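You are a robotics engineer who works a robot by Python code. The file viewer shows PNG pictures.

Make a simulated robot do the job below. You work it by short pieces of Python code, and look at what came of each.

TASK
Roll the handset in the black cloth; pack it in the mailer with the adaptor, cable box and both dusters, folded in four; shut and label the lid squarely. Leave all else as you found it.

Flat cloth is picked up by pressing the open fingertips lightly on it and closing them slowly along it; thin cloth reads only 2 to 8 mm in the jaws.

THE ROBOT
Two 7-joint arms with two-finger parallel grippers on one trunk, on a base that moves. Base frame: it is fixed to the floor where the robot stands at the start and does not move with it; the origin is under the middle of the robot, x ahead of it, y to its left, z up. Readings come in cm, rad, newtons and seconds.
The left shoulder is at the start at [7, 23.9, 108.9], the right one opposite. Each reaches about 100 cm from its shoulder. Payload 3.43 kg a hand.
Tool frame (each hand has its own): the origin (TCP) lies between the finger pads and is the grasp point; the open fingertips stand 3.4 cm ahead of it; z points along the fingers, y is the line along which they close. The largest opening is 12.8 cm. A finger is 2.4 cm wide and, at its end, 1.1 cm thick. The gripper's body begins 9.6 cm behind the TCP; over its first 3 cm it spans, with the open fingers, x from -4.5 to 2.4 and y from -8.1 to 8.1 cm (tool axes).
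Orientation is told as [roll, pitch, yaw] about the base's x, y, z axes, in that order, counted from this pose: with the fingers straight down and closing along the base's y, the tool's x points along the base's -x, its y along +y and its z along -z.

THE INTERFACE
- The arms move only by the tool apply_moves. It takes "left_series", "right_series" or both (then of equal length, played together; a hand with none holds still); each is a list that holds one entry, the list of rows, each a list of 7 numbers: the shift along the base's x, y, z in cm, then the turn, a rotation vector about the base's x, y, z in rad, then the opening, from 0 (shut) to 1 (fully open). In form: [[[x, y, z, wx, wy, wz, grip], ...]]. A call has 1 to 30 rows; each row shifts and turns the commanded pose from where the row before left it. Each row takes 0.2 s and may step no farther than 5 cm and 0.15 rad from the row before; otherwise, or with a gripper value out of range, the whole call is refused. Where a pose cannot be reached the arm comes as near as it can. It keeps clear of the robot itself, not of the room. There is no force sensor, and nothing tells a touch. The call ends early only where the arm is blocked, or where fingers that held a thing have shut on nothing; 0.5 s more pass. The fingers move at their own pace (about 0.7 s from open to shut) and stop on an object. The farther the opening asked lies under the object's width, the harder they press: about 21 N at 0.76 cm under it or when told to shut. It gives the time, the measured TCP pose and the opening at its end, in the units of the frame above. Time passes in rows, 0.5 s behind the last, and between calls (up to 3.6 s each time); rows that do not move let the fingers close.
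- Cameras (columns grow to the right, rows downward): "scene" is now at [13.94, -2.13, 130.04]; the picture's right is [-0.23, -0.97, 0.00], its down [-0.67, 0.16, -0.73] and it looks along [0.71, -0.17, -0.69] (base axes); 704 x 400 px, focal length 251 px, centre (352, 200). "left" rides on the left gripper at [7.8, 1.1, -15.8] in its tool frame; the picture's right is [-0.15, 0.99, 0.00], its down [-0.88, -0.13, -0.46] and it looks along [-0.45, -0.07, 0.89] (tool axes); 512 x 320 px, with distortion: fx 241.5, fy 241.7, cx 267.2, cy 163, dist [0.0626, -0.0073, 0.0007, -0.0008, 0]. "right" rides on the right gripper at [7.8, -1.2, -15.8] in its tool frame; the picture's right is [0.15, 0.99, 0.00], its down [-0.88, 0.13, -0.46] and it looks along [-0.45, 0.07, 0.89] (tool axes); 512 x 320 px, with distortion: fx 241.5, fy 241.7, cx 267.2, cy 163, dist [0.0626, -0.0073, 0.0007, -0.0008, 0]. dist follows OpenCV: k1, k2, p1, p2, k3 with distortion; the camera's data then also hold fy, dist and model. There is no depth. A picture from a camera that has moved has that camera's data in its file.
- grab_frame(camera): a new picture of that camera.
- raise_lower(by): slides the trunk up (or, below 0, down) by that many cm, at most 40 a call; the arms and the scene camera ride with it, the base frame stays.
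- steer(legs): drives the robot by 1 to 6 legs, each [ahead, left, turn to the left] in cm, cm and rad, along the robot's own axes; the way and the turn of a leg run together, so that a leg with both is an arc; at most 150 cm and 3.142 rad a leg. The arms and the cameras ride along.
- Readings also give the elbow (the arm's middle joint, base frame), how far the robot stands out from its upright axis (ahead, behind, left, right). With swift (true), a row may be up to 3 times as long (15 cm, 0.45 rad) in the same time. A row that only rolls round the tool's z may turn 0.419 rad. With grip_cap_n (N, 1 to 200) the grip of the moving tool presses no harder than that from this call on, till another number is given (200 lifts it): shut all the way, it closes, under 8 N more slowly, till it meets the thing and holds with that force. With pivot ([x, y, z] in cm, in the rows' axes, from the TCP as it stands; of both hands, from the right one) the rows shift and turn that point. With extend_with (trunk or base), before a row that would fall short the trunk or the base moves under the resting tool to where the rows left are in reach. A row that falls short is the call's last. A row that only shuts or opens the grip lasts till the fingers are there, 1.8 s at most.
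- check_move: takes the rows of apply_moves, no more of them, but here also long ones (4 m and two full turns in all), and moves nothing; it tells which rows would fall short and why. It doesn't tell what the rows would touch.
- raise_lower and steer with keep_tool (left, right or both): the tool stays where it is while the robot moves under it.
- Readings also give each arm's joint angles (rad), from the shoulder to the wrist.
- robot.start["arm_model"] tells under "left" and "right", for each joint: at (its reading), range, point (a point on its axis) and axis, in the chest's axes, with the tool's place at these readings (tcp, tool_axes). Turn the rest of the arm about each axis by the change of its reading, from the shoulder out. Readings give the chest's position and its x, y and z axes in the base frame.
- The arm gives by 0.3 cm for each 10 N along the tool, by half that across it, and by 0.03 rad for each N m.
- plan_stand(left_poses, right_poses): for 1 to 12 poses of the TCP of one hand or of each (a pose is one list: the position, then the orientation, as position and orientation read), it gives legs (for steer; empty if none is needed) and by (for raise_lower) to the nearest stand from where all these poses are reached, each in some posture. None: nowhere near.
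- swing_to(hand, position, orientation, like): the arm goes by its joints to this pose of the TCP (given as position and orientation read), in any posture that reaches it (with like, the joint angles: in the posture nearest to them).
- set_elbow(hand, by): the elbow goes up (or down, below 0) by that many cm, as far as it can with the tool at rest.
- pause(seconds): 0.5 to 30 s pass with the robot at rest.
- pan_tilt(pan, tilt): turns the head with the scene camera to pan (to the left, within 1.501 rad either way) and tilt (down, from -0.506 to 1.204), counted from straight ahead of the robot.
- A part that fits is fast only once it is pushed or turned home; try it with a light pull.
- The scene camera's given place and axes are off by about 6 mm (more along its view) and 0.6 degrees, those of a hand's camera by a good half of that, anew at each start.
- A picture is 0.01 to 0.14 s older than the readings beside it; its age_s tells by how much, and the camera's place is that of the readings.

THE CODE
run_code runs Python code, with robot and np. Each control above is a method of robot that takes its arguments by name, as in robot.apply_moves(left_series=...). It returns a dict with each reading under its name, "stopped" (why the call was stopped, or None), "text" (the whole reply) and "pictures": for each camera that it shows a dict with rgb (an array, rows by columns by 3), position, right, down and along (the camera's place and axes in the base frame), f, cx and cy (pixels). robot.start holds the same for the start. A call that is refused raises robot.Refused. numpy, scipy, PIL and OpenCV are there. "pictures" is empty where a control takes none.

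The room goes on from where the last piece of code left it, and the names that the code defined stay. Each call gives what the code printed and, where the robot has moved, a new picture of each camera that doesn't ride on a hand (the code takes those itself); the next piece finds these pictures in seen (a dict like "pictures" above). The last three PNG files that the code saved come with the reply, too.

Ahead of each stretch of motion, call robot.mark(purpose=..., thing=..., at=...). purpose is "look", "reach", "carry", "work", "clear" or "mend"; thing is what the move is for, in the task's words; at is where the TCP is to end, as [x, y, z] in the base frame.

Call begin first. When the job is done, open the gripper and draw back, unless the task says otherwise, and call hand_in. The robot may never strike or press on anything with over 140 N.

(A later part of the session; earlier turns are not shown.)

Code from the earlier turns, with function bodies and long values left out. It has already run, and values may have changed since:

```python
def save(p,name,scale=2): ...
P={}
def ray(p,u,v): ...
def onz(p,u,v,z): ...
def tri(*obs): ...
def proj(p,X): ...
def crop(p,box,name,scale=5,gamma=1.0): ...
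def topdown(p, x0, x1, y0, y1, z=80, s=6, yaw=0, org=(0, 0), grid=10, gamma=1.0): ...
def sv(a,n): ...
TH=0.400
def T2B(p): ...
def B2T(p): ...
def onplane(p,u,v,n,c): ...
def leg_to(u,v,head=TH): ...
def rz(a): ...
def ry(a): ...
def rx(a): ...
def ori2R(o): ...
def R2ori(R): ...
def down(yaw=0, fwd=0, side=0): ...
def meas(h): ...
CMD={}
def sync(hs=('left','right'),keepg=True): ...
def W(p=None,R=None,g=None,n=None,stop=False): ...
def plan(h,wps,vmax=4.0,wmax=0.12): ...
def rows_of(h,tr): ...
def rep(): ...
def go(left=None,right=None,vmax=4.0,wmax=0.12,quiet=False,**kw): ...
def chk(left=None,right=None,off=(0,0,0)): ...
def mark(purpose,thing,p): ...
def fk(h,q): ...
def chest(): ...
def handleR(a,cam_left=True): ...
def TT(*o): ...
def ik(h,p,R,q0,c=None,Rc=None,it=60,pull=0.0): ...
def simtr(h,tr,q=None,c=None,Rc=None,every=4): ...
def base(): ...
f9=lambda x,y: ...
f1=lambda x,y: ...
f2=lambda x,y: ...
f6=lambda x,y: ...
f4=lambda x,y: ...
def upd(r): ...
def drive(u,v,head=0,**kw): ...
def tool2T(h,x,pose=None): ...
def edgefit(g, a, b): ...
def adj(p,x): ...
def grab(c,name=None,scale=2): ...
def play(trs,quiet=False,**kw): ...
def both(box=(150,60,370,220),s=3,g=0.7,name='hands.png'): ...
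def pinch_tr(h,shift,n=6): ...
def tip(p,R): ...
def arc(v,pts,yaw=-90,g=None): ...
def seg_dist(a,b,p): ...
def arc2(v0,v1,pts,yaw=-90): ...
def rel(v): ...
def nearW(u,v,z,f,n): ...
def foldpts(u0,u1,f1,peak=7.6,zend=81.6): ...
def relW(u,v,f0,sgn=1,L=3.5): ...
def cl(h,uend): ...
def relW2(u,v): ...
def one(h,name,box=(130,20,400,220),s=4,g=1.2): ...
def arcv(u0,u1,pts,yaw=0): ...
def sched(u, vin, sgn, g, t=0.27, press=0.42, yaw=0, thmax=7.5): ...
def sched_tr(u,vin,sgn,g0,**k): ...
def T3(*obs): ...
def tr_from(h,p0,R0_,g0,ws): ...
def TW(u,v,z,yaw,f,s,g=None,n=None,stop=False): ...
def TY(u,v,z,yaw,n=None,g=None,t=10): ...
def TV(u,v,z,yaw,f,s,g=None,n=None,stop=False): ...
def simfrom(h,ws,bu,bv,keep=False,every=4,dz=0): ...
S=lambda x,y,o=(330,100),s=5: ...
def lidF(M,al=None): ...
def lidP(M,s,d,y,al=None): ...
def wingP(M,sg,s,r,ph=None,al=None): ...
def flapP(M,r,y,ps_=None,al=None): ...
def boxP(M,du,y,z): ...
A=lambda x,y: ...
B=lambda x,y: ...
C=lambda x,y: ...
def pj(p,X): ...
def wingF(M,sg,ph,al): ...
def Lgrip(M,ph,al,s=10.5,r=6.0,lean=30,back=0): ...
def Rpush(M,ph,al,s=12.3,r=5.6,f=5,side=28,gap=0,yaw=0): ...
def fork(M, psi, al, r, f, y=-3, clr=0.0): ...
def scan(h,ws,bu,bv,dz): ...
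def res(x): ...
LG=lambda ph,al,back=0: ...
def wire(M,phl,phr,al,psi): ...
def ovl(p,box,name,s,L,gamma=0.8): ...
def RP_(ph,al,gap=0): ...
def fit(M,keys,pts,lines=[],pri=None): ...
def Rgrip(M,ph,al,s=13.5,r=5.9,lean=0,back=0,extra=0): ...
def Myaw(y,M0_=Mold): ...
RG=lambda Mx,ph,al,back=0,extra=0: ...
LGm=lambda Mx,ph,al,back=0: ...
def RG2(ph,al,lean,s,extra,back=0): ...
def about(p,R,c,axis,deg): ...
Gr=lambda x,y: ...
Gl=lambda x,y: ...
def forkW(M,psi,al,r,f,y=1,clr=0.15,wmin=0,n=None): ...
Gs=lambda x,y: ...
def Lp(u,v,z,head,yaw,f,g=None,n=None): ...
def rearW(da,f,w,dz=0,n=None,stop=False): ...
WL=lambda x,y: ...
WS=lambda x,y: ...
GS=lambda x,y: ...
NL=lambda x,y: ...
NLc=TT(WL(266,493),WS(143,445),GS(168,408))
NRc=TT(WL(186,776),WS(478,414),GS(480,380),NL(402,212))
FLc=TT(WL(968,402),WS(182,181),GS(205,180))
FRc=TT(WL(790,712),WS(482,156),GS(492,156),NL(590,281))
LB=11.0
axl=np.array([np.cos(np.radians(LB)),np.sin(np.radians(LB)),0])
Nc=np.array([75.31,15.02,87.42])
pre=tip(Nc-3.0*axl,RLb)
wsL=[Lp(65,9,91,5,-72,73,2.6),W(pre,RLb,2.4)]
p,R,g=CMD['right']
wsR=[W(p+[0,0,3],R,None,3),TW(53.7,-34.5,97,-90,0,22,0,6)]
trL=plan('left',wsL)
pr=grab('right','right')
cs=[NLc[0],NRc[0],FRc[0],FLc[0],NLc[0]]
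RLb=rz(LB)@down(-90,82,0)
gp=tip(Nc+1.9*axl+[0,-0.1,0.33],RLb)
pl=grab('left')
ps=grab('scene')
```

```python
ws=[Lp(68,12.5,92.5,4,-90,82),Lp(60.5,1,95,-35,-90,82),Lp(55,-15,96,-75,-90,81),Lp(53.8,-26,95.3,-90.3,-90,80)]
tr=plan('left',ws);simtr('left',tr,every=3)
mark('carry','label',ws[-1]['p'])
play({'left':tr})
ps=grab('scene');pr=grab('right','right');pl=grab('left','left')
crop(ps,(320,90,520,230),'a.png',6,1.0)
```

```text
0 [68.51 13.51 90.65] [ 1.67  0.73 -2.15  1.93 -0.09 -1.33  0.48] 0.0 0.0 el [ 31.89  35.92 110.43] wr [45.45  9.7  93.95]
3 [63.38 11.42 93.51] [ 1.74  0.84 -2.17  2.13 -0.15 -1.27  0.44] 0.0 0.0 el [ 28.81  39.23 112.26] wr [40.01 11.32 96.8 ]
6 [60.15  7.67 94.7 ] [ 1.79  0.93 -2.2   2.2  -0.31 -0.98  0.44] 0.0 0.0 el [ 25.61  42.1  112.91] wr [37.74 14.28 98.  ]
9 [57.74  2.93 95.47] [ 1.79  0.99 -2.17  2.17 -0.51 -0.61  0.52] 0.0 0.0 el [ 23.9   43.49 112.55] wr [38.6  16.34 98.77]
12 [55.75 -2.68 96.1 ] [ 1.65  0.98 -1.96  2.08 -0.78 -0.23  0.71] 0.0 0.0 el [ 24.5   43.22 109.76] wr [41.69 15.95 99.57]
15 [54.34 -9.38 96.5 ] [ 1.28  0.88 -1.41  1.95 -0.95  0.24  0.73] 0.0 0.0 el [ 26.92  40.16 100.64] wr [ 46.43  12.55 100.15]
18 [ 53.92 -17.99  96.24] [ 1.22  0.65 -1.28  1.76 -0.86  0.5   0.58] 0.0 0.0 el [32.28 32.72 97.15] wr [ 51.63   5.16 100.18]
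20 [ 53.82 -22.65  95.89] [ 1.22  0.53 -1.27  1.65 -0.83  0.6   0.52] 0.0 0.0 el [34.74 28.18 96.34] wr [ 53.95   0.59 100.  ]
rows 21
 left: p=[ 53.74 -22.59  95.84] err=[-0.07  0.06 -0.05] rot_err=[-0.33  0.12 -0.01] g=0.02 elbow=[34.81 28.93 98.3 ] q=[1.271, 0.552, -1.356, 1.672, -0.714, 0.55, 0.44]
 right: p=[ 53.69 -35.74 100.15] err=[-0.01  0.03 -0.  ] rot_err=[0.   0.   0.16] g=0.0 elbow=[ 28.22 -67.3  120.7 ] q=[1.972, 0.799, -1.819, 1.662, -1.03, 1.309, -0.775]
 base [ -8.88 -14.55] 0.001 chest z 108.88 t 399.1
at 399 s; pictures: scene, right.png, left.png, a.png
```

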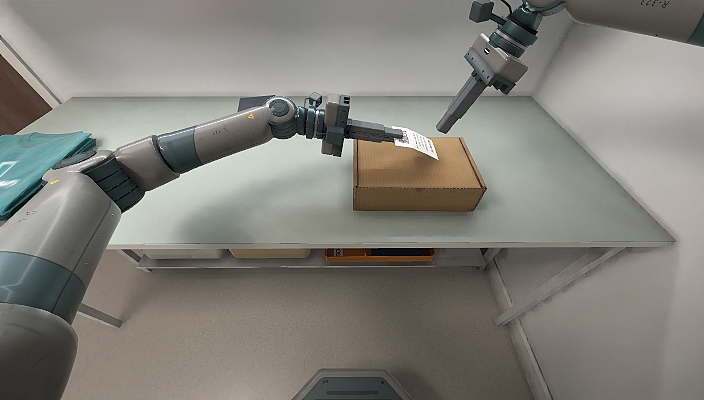

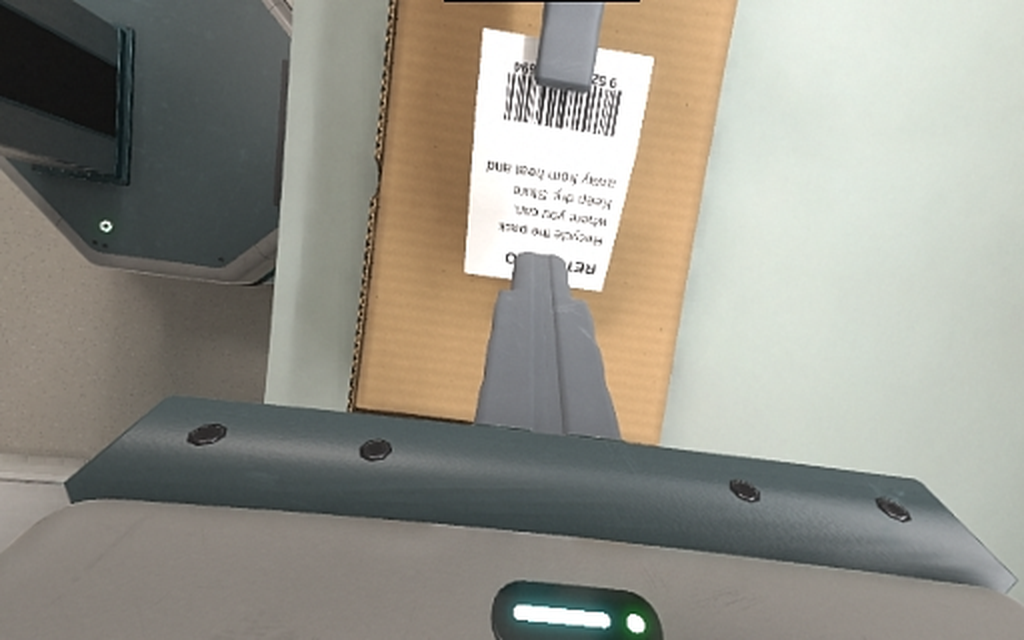

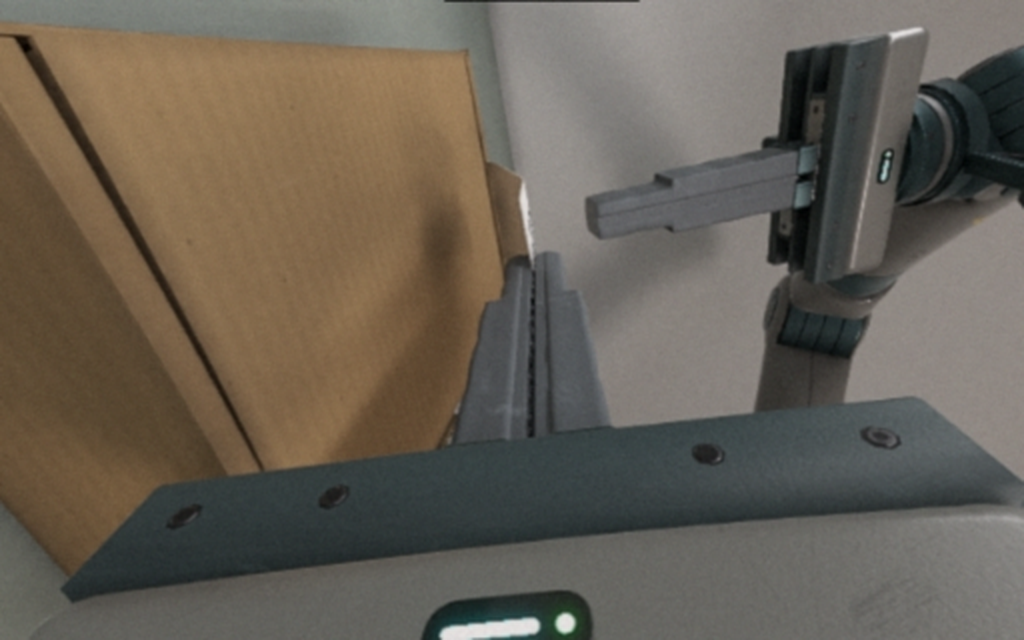

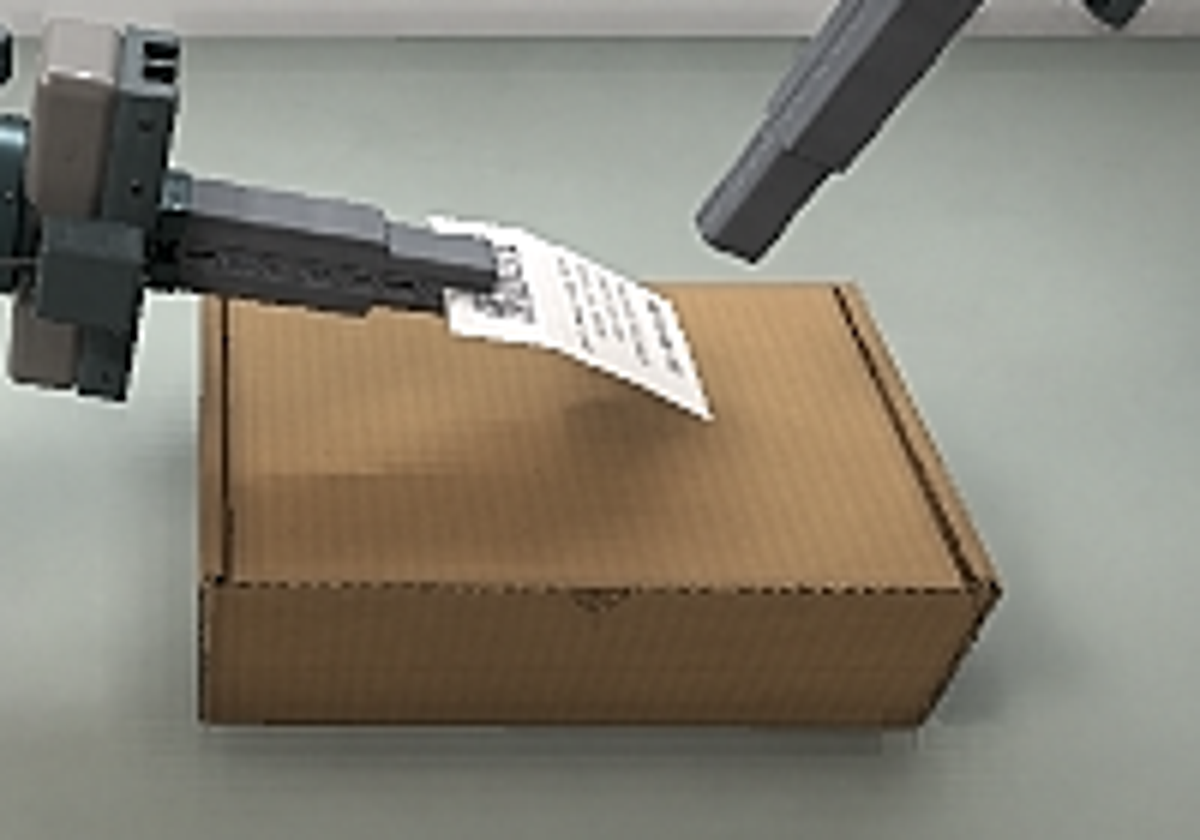

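```python
S=lambda x,y:(ps,320+x/6,90+y/6);Rr=lambda x,y:(pr,x/2,y/2)
nf=TT(S(450,333),Rr(483,28));nb=TT(S(427,217),Rr(655,57));ff=TT(S(714,420),Rr(464,273));fb=TT(S(668,298),Rr(602,291))
for c in(nf,nb,ff,fb):print(c)
def edge_pts(p,x0,y0,x1,y1,hw=4,n=30,sign=0,ch=None):
    im=p['rgb'].astype(float);g=im[...,2] if ch is None else ch(im)
    from scipy.ndimage import map_coordinates
    d=np.array([x1-x0,y1-y0],float);d/=np.linalg.norm(d);nn=np.array([-d[1],d[0]]);out=[]
    for t in np.linspace(0,1,n):
        c=np.array([x0+(x1-x0)*t,y0+(y1-y0)*t]);s=np.arange(-hw,hw+.01,0.1);q=c[None]+s[:,None]*nn
        v=map_coordinates(g,[q[:,1]-.5,q[:,0]-.5],order=1);dv=np.abs(np.gradient(v));w=np.maximum(dv-0.4*dv.max(),0)
        out.append(c+nn*(w@s)/w.sum())
    return np.array(out)
def bearing(p,E,z):
    X=np.array([B2T(onz(p,a,b,z)) for a,b in E])[:,:2];c=X.mean(0);d=np.linalg.svd(X-c)[2][0];return c,(np.degrees(np.arctan2(d[1],d[0]))+45)%90-45
print('lid rear',bearing(pr,edge_pts(pr,368.5,5,331,218),88.85))
print('label near edge',bearing(pr,np.vstack([edge_pts(pr,245,14.6,265,18,hw=3,n=10),edge_pts(pr,304,24.5,324,28,hw=3,n=10)]),95.6))
zf=(ff[0][2]+fb[0][2])/2
print('label far edge',bearing(pr,np.vstack([edge_pts(pr,235,137,250,139,hw=2,n=10),edge_pts(pr,288,144,299,145.3,hw=2,n=10)]),zf))
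m1=(nf[0]+nb[0])/2;m2=(ff[0]+fb[0])/2;print(m1,m2,np.degrees(np.arctan2(*(m2-m1)[[1,0]])))
print('lid front',B2T(onz(pr,199,5,88.3)),B2T(onz(pr,179,200,88.3)),'right end',B2T(onz(pr,200,206.5,88.4)))
print('left side',TT(S(222,288),(pl,10,19)),TT(S(838,286),(pl,233,28)))
```

```text
(array([ 50.27, -24.17,  95.42]), array([0.11, 0.11]))
(array([ 57.81, -24.13,  95.49]), array([0.09, 0.09]))
(array([ 50.25, -34.71,  91.36]), array([0.28, 0.28]))
(array([ 57.79, -34.56,  91.66]), array([0.18, 0.18]))
lid rear (array([ 63.45, -29.85]), np.float64(-0.2545257356384809))
label near edge (array([ 54.05, -24.12]), np.float64(0.23164539671180506))
label far edge (array([ 54.29, -34.44]), np.float64(0.20904668383578695))
[ 54.04 -24.15  95.45] [ 54.02 -34.63  91.51] -90.07438855373516
lid front [ 44.83 -20.63  88.3 ] [ 44.78 -42.87  88.3 ] right end [ 47.34 -43.35  88.4 ]
left side (array([ 63.21, -16.24,  88.35]), array([0.03, 0.03])) (array([ 62.9 , -44.28,  88.66]), array([0., 0.]))
at 399 s; pictures: none, as the robot has not moved
```

```python
wsL=[Lp(53.85,-27.1,92.4,-90.65,-90,80,n=4),Lp(53.85,-26.5,91.1,-90.65,-90,80,n=2),Lp(53.85,-26.15,90.25,-90.65,-90,80,n=2)]
wsR=[W(None,None,None,2),TW(54.05,-33.9,92,-90,0,3,0,6)]
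mark('carry','label',wsL[-1]['p'])
go(left=wsL,right=wsR)
ps=grab('scene');pr=grab('right','right');pl=grab('left','left')
crop(ps,(320,90,520,230),'a.png',6,1.0)
```

```text
rows 8
 left: p=[ 53.86 -22.74  90.76] err=[-0.03  0.06 -0.08] rot_err=[-0.27  0.12 -0.06] g=0.02 elbow=[34.11 28.03 94.8 ] q=[1.176, 0.531, -1.337, 1.62, -0.717, 0.578, 0.342]
 right: p=[ 54.01 -34.    95.37] err=[-0.04  0.08 -0.03] rot_err=[-0.02 -0.    0.1 ] g=0.0 elbow=[ 32.22 -61.18 122.9 ] q=[1.993, 0.621, -1.936, 1.682, -1.216, 1.388, -0.6]
 base [ -8.88 -14.55] 0.001 chest z 108.88 t 401.8
at 402 s; pictures: scene, right.png, left.png, a.png
```

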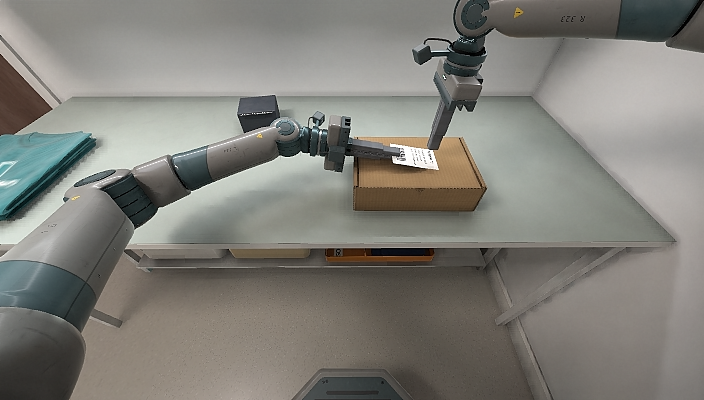

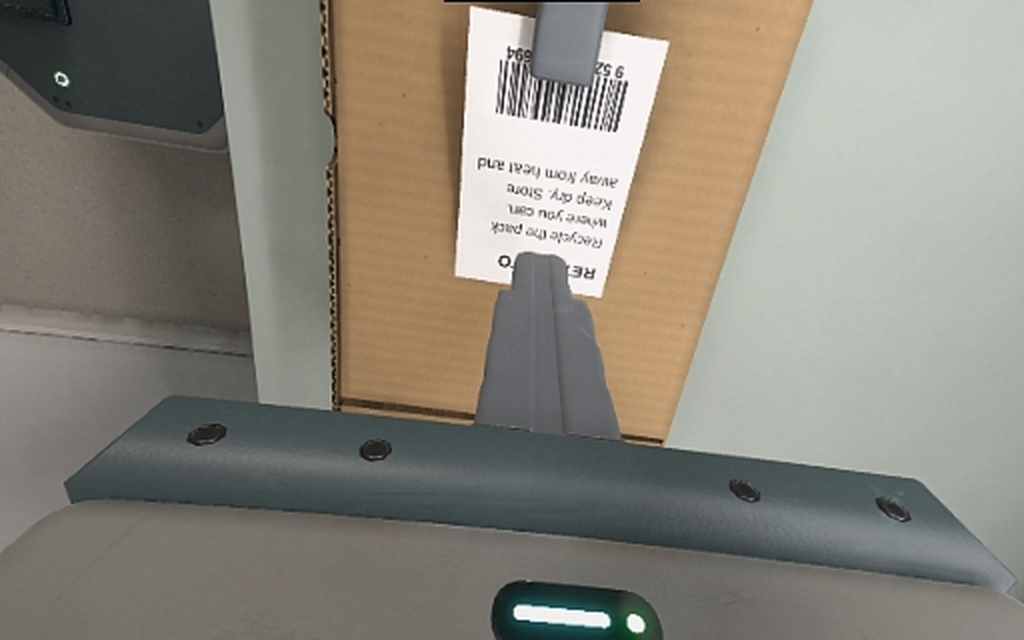

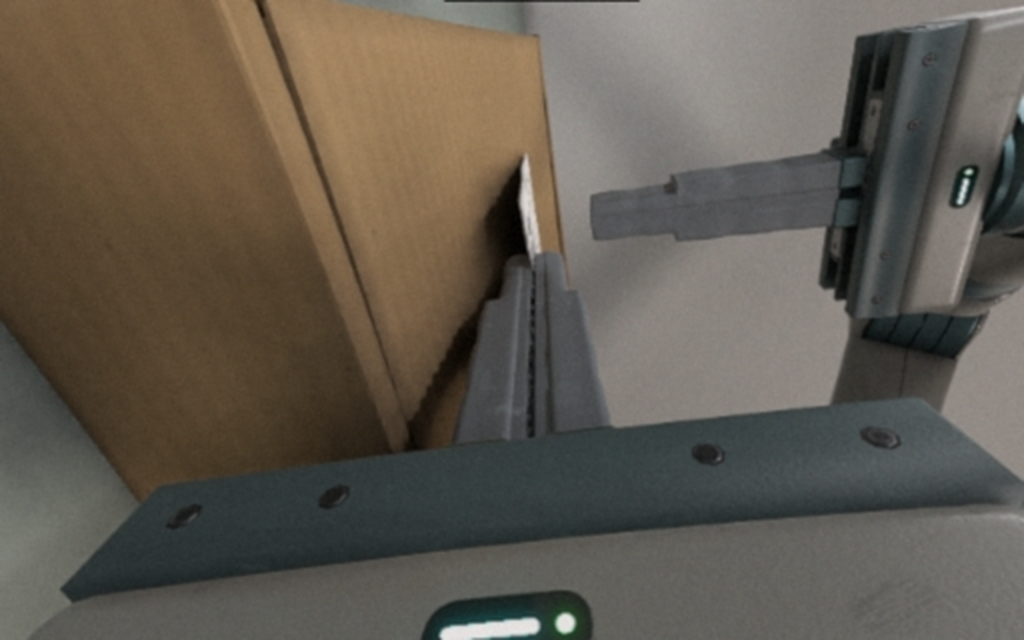

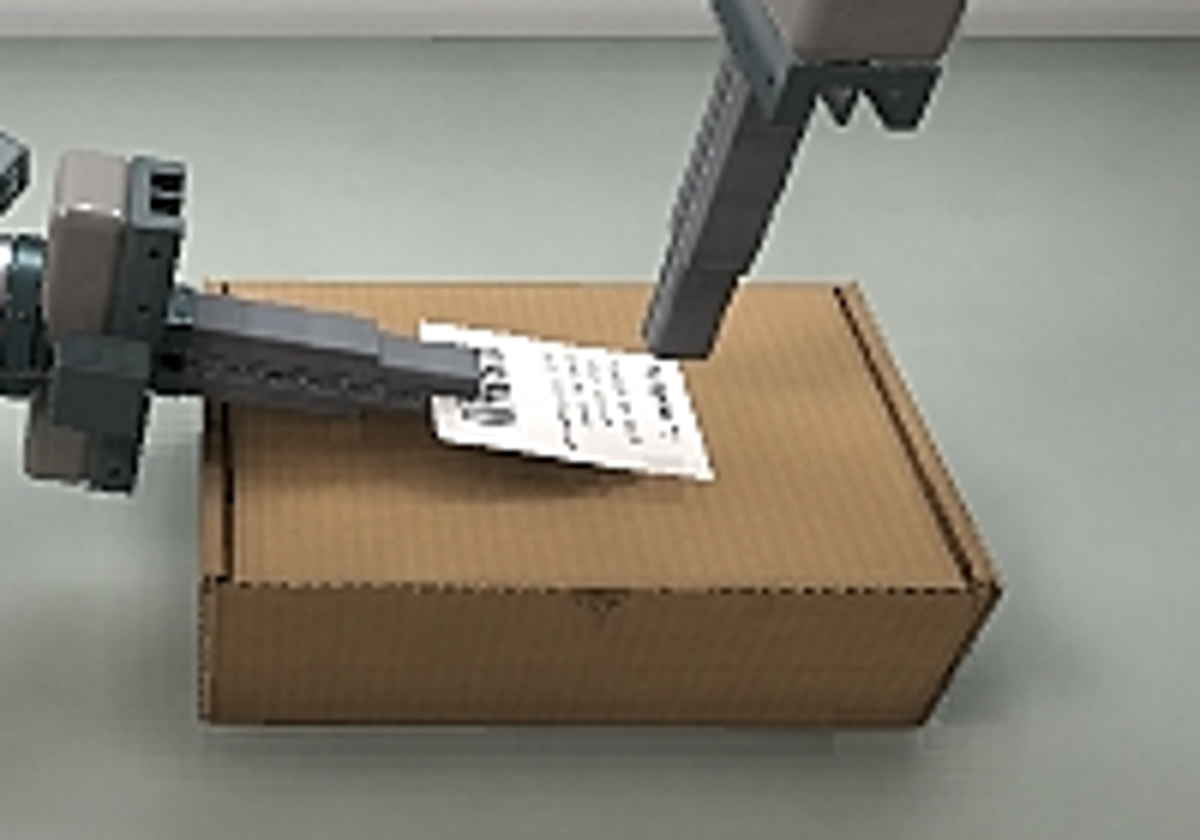

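```python
Rp=down(-90,-1.5,0)
mark('work','label',tip([54.05,-33.9,88.3],Rp))
go(right=[W(tip([54.05,-33.9,88.3],Rp),Rp,0,4),W(None,None,0,2)])
pl0,Rl0,_=CMD['left']
wsL=[W(pl0+[0,0,0.45],Rl0,1.3,3),W(pl0+[0,4,0.5],Rl0,1.3,4),Lp(53,-10,96,-85,-90,72,3,4)]
mark('clear','label',wsL[-1]['p'])
go(left=wsL)
ps=grab('scene');pr=grab('right','right');pl=grab('left','left')
crop(ps,(320,90,520,230),'a.png',6,1.0)
```

```text
rows 6
 left: p=[ 53.85 -22.71  90.84] err=[-0.04  0.09 -0.  ] rot_err=[-0.27  0.12 -0.06] g=0.02 elbow=[34.15 28.12 94.8 ] q=[1.178, 0.531, -1.339, 1.621, -0.719, 0.576, 0.346]
 right: p=[ 54.09 -33.78  91.88] err=[-0.04  0.12  0.18] rot_err=[ 0.  -0.3  0.1] g=0.0 elbow=[ 33.38 -59.71 122.  ] q=[1.963, 0.581, -1.986, 1.676, -1.246, 1.367, -0.583]
 base [ -8.87 -14.56] 0.001 chest z 108.82 t 403.1
rows 11
 left: p=[52.65 -6.58 97.12] err=[-0.07  0.2   0.07] rot_err=[-0.01 -0.12 -0.1 ] g=2.96 elbow=[ 27.14  40.31 102.8 ] q=[1.342, 0.887, -1.36, 1.819, -0.745, 0.681, 0.534]
 right: p=[ 54.08 -33.77  91.84] err=[-0.06  0.13  0.14] rot_err=[-0.17 -0.3   0.1 ] g=0.0 elbow=[ 33.38 -59.71 121.9 ] q=[1.963, 0.581, -1.986, 1.674, -1.246, 1.367, -0.583]
 base [ -8.87 -14.56] 0.001 chest z 108.81 t 406.0
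at 406 s; pictures: scene, right.png, left.png, a.png
```

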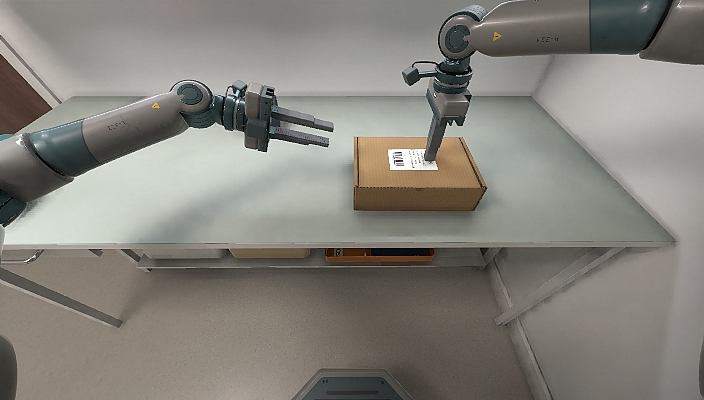

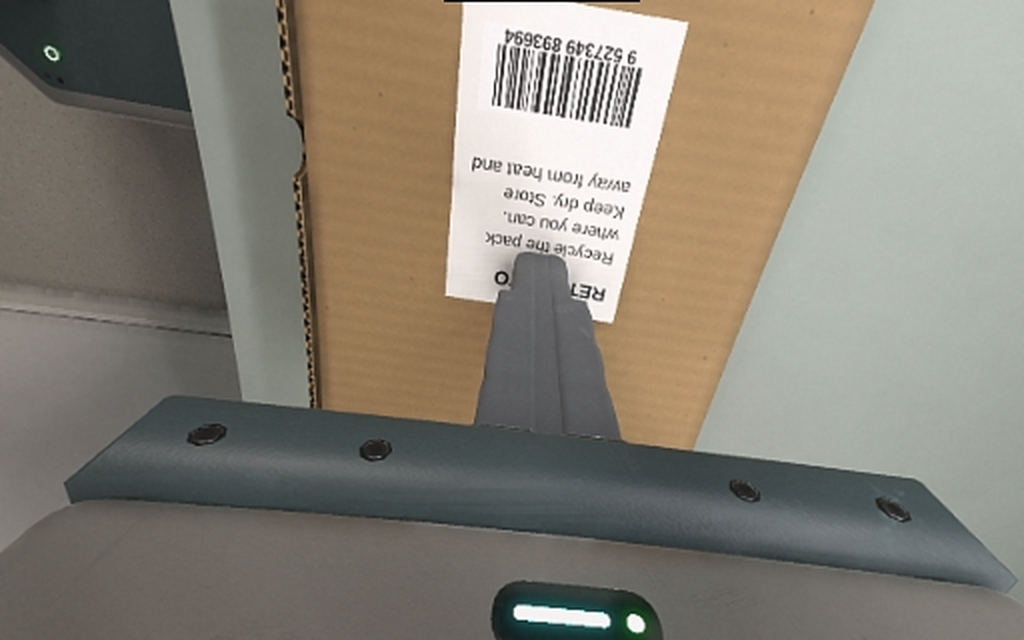

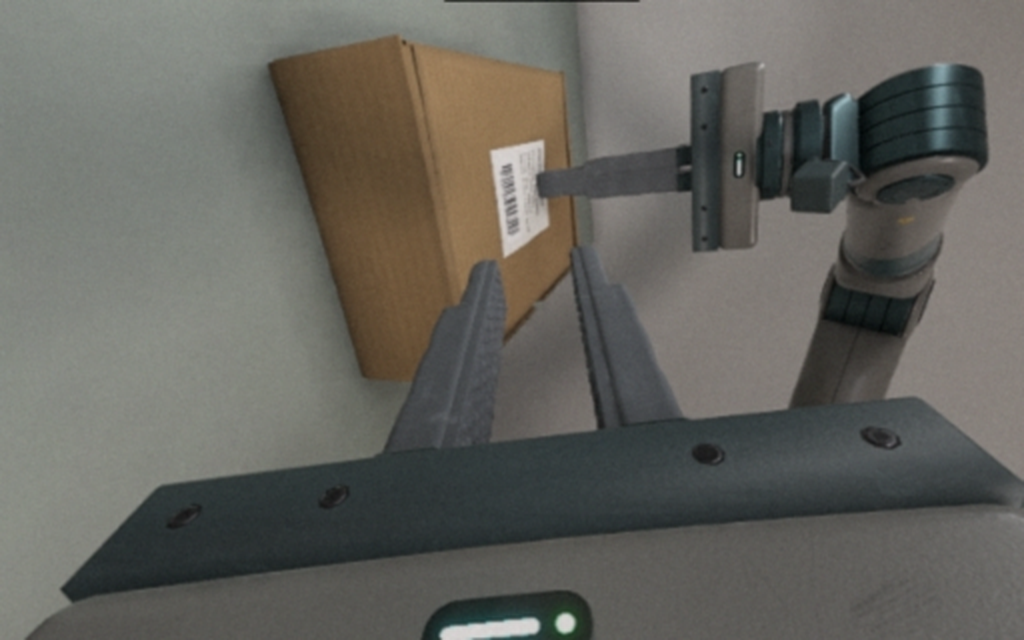

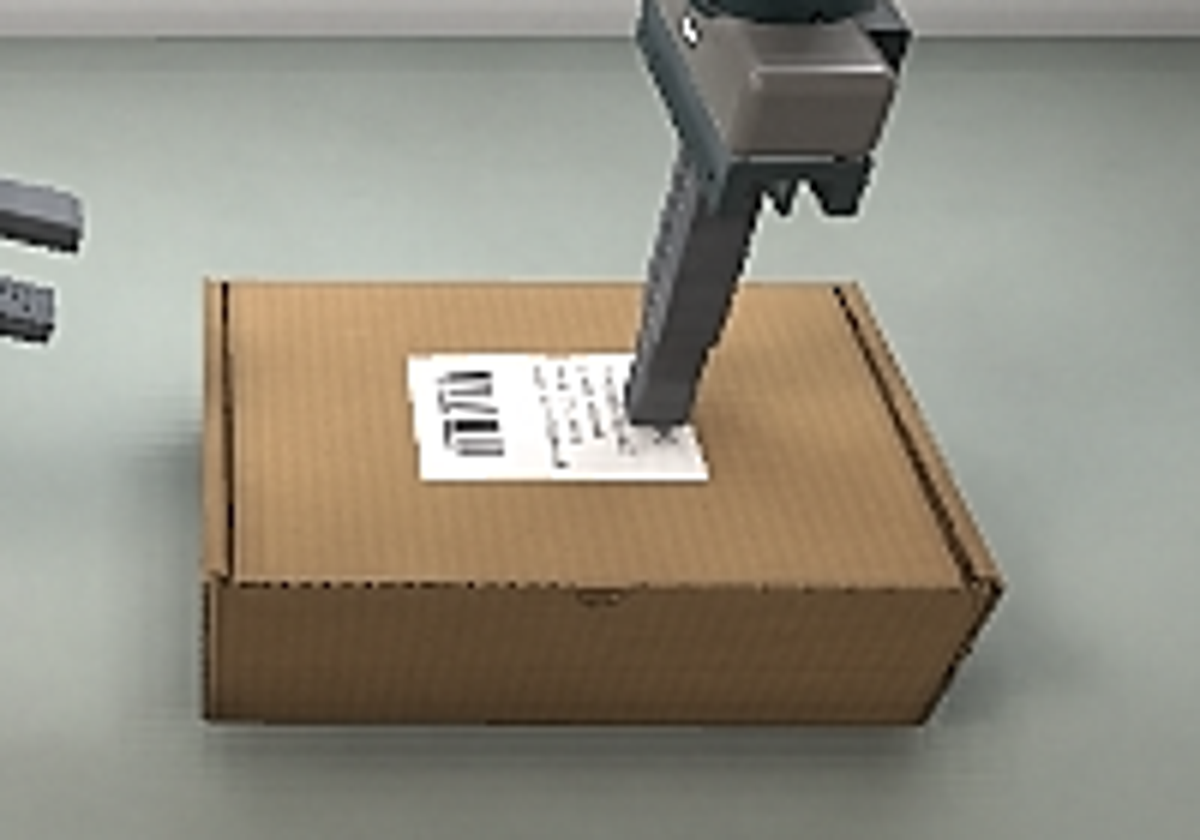

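```python
def PW(u,v,z,n,stop=False): return W(tip([u,v,z],Rp),Rp,0,n,stop)
mark('work','label',tip([56.3,-25.9,88.25],Rp))
for k,v in enumerate((-33.7,-29.8,-25.9)):
    q=CMD['right'][0]+3.4*Rp[:,2]
    ws=[PW(q[0]+0.1*(56.3-q[0]),q[1]+0.1*(v-q[1]),89.2,1),PW(56.3-0.1*(56.3-q[0]),v-0.1*(v-q[1]),89.3,2),PW(56.3,v,88.25,2)]
    go(right=ws,quiet=True);print(meas('right')[0]-CMD['right'][0])
ps=grab('scene');pr=grab('right','right');pl=grab('left');P['a_l']=pl;P['a_s']=ps
crop(pl,(200,40,300,160),'a.png',7,0.9)
```

```text
[-0.09  0.16  0.25]

[-0.05  0.1   0.25]

[-0.02  0.11  0.25]
at 410 s; pictures: scene, right.png, a.png
```

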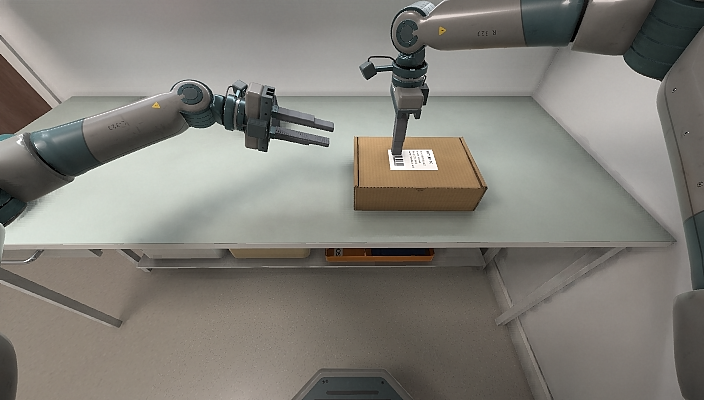

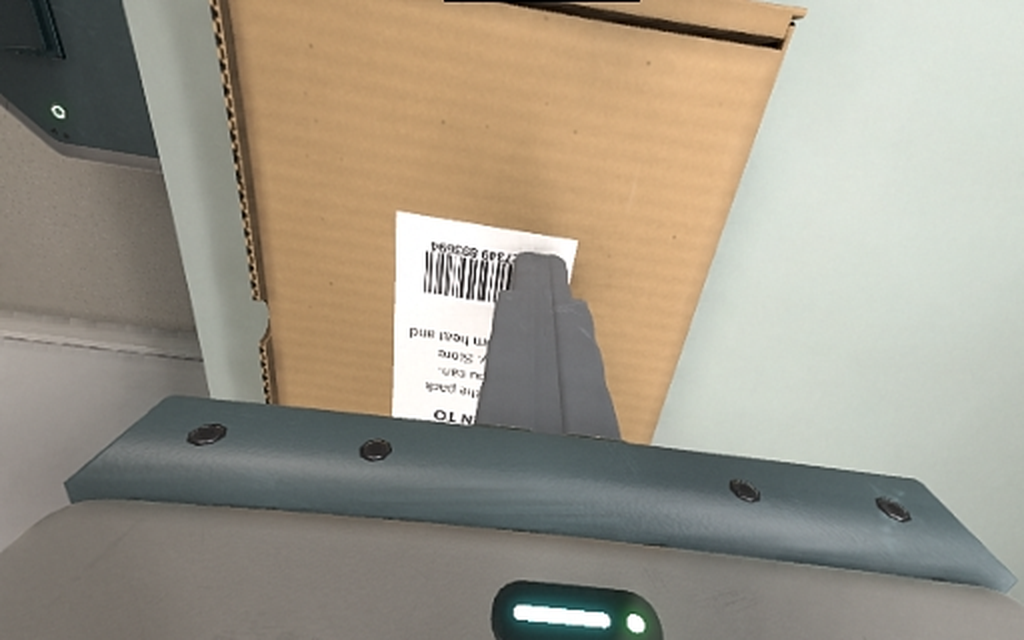

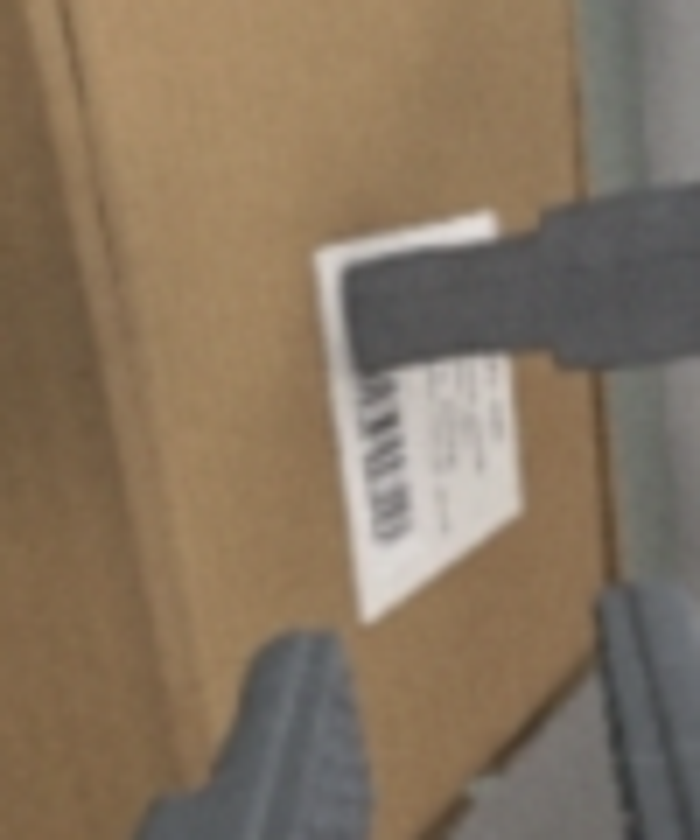

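```python
def lab(p):
    E1=edge_pts(p,*[c for X in([50.9,-23.9,88.4],[54.5,-23.9,88.5]) for c in pj(p,np.array(X))],hw=6,n=12)
    X=np.array([B2T(onz(p,a,b,88.45)) for a,b in E1]);return X.mean(0)
b4=lab(pr)
mark('work','label',tip([56.3,-25.0,88.42],Rp))
go(right=[PW(56.3,-25.9,88.42,1),PW(56.3,-24.9,88.42,3)])
pr2=grab('right','right');print(b4,lab(pr2))
for p_ in (pr,pr2):
    E=edge_pts(p_,*[c for X in([58.5,-16.3,88.6],[62,-16.3,88.7]) for c in pj(p_,np.array(X))],hw=5,n=12,ch=lambda im:im[...,0]) if False else None
sv(np.hstack([topdown(p_,43,65,-30,-13,88.45,30,yaw=TH,grid=2) for p_ in (pr,pr2)]),'a.png')
```

```text
rows 4
 left: p=[52.7  -6.63 97.1 ] err=[-0.02  0.14  0.05] rot_err=[-0.07 -0.12 -0.1 ] g=2.96 elbow=[ 27.23  40.27 102.8 ] q=[1.344, 0.885, -1.36, 1.819, -0.745, 0.681, 0.534]
 right: p=[ 56.42 -24.77  91.91] err=[0.03 0.13 0.09] rot_err=[-0.17 -0.01 -0.01] g=0.0 elbow=[ 37.14 -51.86 121.7 ] q=[1.92, 0.38, -1.944, 1.518, -1.211, 1.377, -0.531]
 base [ -8.87 -14.56] 0.001 chest z 108.8 t 411.1
[ 52.72 -23.65  88.45] [ 52.73 -23.6   88.45]
at 411 s; pictures: scene, right.png, a.png
```

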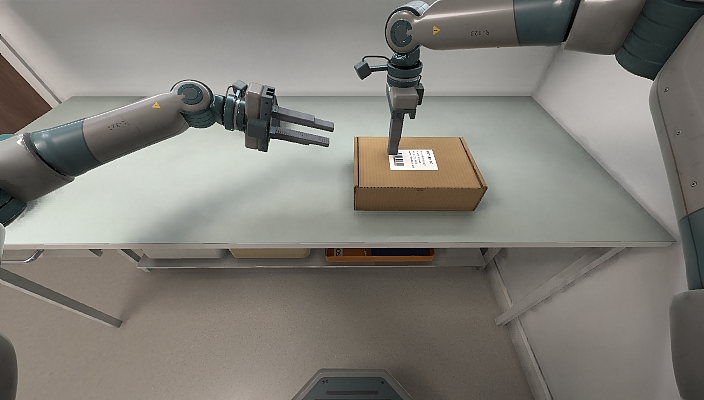

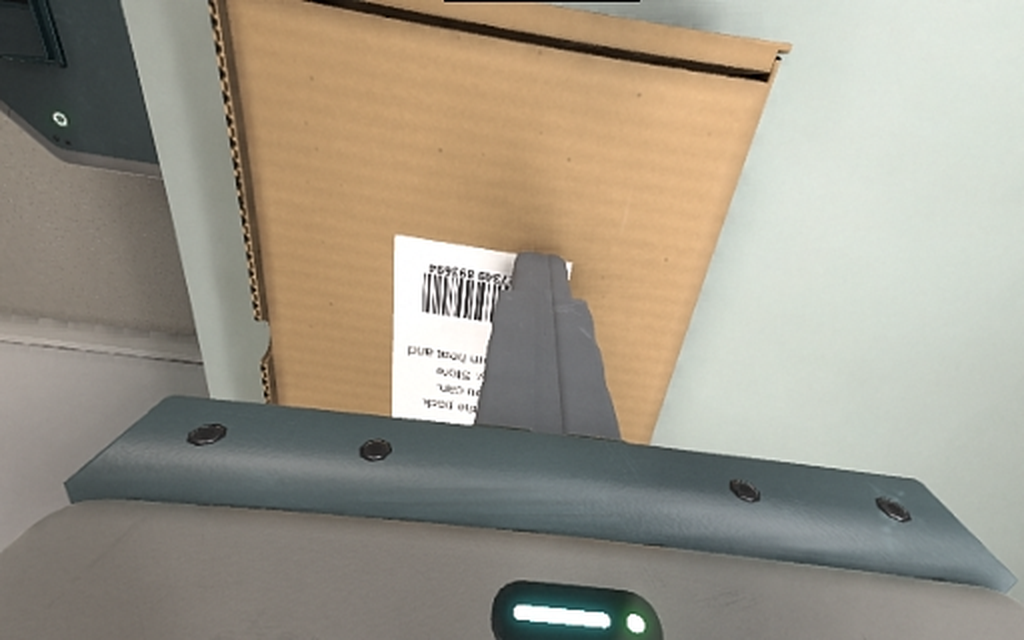

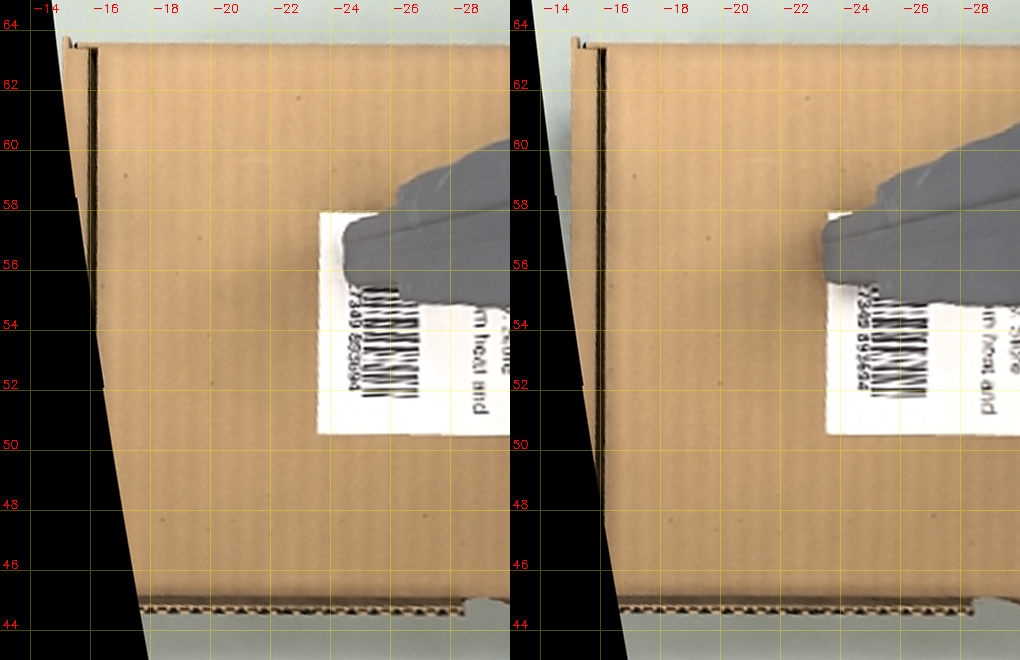

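```python
p,R,g=CMD['right']
wsR=[W(p+[0,0,3],R,0,2),W([46,-36,108],down(-90,10,8),5,7)]
wsL=[Lp(53.5,-10.5,90,-90,-35,60,8),Lp(53.85,-12.8,84.7,-90,0,55,10)]
trL=plan('left',wsL,wmax=0.14);trR=plan('right',wsR)
ws2=[Lp(53.85,-14.3,84.5,-90,0,55,10,2),Lp(57.9,-24.5,84.5,-90,0,55,10,10)]
t2=tr_from('left',*trL[-1],ws2)
simtr('left',trL+t2);simtr('right',trR)
mark('reach','mailer',wsL[-1]['p'])
play({'left':trL,'right':trR},quiet=True)
mark('work','mailer',ws2[-1]['p'])
go(left=ws2)
ps=grab('scene');pr=grab('right','right');pl=grab('left')
sv(topdown(ps,40,75,-62,-12,88.5,20,yaw=TH,grid=5),'a.png')
```

```text
0 [52.78 -6.83 96.67] [ 1.36  0.87 -1.39  1.8  -0.75  0.67  0.6 ] 0.0 0.0 el [ 27.72  40.07 103.12] wr [ 50.81  15.4  104.35]
4 [53.2  -7.15 94.06] [ 1.5   0.84 -1.59  1.77 -0.73  0.67  1.07] 0.0 0.0 el [ 29.17  39.07 106.48] wr [ 51.85  14.09 104.26]
8 [53.57 -7.83 90.84] [ 1.59  0.78 -1.76  1.71 -0.66  0.69  1.49] 0.0 0.0 el [ 31.09  37.05 108.86] wr [ 53.49  12.41 102.97]
12 [53.82 -9.77 87.1 ] [ 1.66  0.7  -1.93  1.69 -0.6   0.6   1.88] 0.0 0.0 el [ 33.09  34.43 110.56] wr [ 53.79   9.66 100.49]
16 [ 53.95 -12.45  86.45] [ 1.66  0.64 -1.95  1.68 -0.59  0.56  1.95] 0.0 0.0 el [ 34.51  32.32 110.84] wr [53.97  6.89 99.98]
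20 [ 55.72 -17.28  86.45] [ 1.65  0.52 -1.94  1.59 -0.58  0.54  1.97] 0.0 0.0 el [ 36.92  28.02 110.73] wr [55.74  2.06 99.98]
24 [ 57.69 -21.26  86.45] [ 1.64  0.42 -1.93  1.49 -0.57  0.55  1.98] 0.0 0.0 el [ 38.63  24.03 110.29] wr [57.7  -1.92 99.98]
25 [ 57.9  -21.71  86.45] [ 1.64  0.41 -1.92  1.47 -0.57  0.56  1.98] 0.0 0.0 el [ 38.8   23.56 110.23] wr [57.91 -2.38 99.98]
0 [ 56.39 -24.9   93.08] [ 1.93  0.38 -1.94  1.5  -1.2   1.39 -0.55] 0.0 0.0 el [ 37.11 -51.72 122.  ] wr [ 57.02 -24.9  116.66]
4 [ 52.63 -28.92 101.19] [ 2.07  0.54 -1.89  1.69 -1.17  1.42 -0.5 ] 0.0 0.0 el [ 32.47 -57.99 126.38] wr [ 51.54 -30.11 124.73]
8 [ 46. -36. 108.] [ 2.24  0.82 -1.84  1.95 -1.16  1.42 -0.46] 0.0 0.0 el [ 23.83 -67.63 127.72] wr [ 41.92 -39.24 131.01]

rows 12
 left: p=[ 57.88 -21.53  86.53] err=[-0.02  0.18  0.08] rot_err=[-0.   -0.1  -0.27] g=9.96 elbow=[ 38.49  24.01 110.5 ] q=[1.639, 0.422, -1.918, 1.492, -0.579, 0.555, 1.993]
 right: p=[ 45.99 -36.02 107.98] err=[-0.01 -0.02 -0.02] rot_err=[-0.21  0.09 -0.11] g=5.02 elbow=[ 23.59 -67.73 128.  ] q=[2.248, 0.813, -1.84, 1.962, -1.161, 1.421, -0.452]
 base [ -8.88 -14.55] 0.001 chest z 108.75 t 418.0
at 418 s; pictures: scene, right.png, a.png
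```

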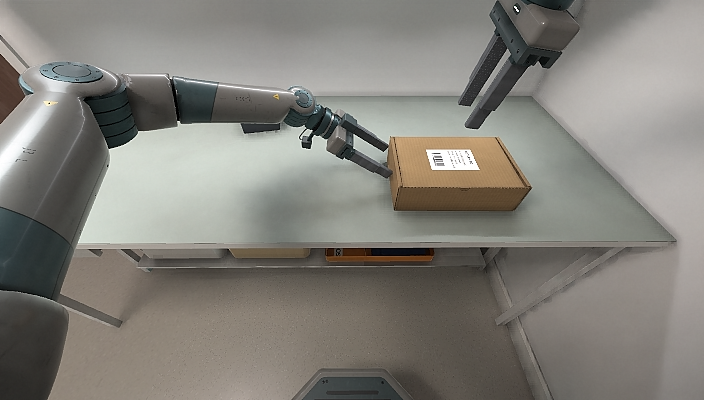

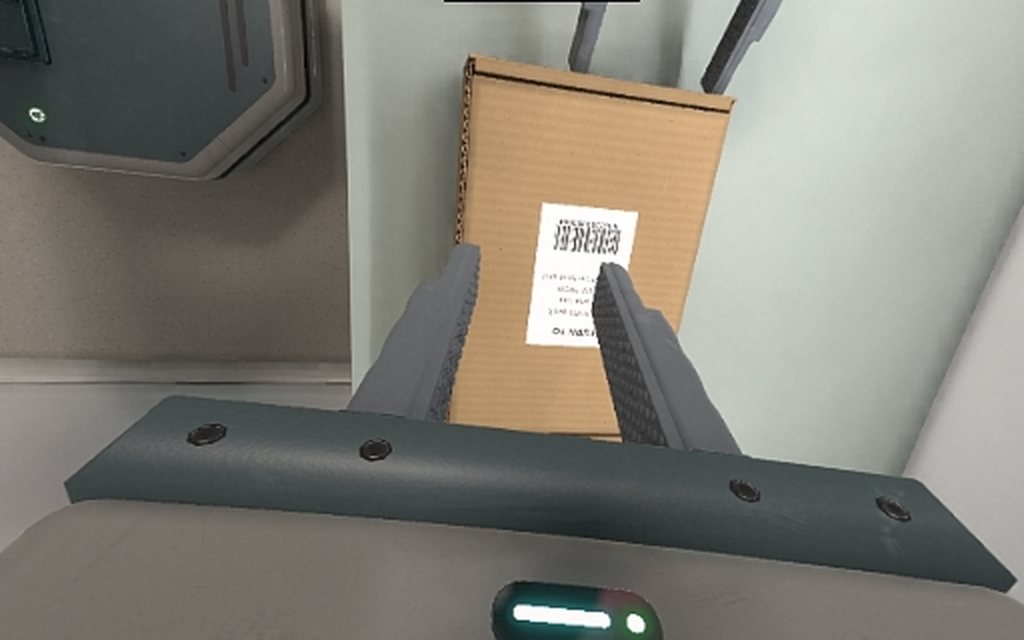

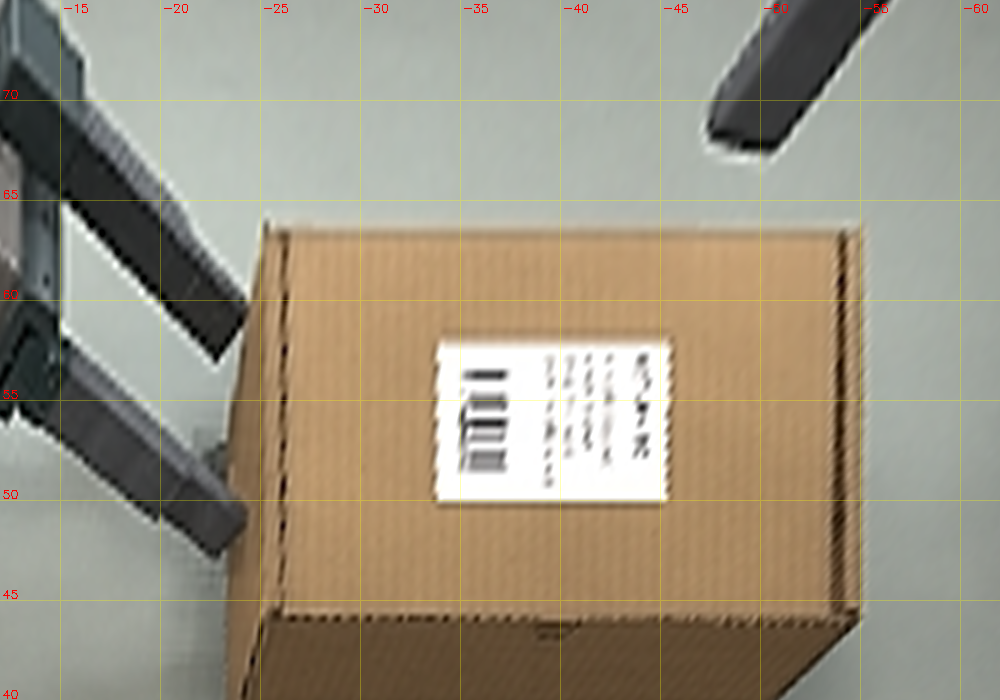

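```python
wsL=[Lp(57,-19,86.5,-90,0,53,10,3),Lp(52,0,100,-70,0,30,10,8)]
wsR=[TW(40.5,-39.5,94,-90,7,2,5,4),TW(39.7,-40,84.8,-90,6,0,5,4)]
trR=plan('right',wsR);simtr('right',trR)
mark('reach','mailer',wsR[-1]['p'])
play({'left':plan('left',wsL),'right':trR},quiet=True)
ws=[TW(44.45,-40,84.8,-90,6,0,5,6)]
mark('work','mailer',ws[-1]['p'])
go(right=ws,quiet=True)
ws=[TW(42.3,-39.8,87,-90,5,0,5,2),TW(40,-34,102,-90,0,0,10,6)]
simtr('right',plan('right',ws))
mark('clear','mailer',ws[-1]['p'])
go(right=ws)
ps=grab('scene','scene');pr=grab('right','right');pl=grab('left')
sv(topdown(ps,40,75,-62,-12,88.5,20,yaw=TH,grid=5),'a.png')
```

```text
0 [ 44.76 -36.76 106.13] [ 2.23  0.84 -1.86  2.01 -1.19  1.41 -0.44] 0.0 0.0 el [ 23.43 -68.4  127.11] wr [ 40.92 -39.53 129.23]
4 [ 39.8  -39.77  94.68] [ 2.13  0.91 -1.98  2.25 -1.39  1.34 -0.31] 0.0 0.0 el [ 23.25 -70.8  122.82] wr [ 37.08 -40.3  118.1 ]
7 [ 39.34 -40.    88.18] [ 2.02  0.9  -2.05  2.28 -1.54  1.28 -0.24] 0.0 0.0 el [ 24.96 -70.52 120.04] wr [ 36.89 -40.   111.64]


0 [ 43.07 -39.93  89.05] [ 2.01  0.86 -2.03  2.16 -1.49  1.29 -0.34] 0.0 0.0 el [ 26.1  -69.38 120.36] wr [ 40.78 -39.93 112.53]
4 [ 40.66 -37.    98.41] [ 2.15  0.81 -1.94  2.13 -1.23  1.42 -0.34] 0.0 0.0 el [ 25.52 -67.47 125.55] wr [ 39.75 -37.   121.98]
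7 [ 40.  -34.  105.4] [ 2.24  0.72 -1.87  2.03 -1.06  1.51 -0.35] 0.0 0.0 el [ 25.72 -64.65 129.42] wr [ 40.01 -34.   128.99]
rows 8
 left: p=[ 51.38   1.72 102.97] err=[-0.03  0.12  0.03] rot_err=[-0.11  0.07  0.21] g=9.96 elbow=[ 22.76  34.57 133.2 ] q=[2.421, 0.686, -2.4, 1.878, -0.721, 0.759, 2.583]
 right: p=[ 40.01 -33.99 105.38] err=[ 0.01  0.01 -0.02] rot_err=[-0.    0.17  0.1 ] g=10.0 elbow=[ 25.5  -64.74 129.5 ] q=[2.248, 0.724, -1.862, 2.039, -1.051, 1.515, -0.346]
 base [ -8.88 -14.55] 0.001 chest z 108.78 t 425.0
at 425 s; pictures: scene, scene.png, right.png, a.png
```

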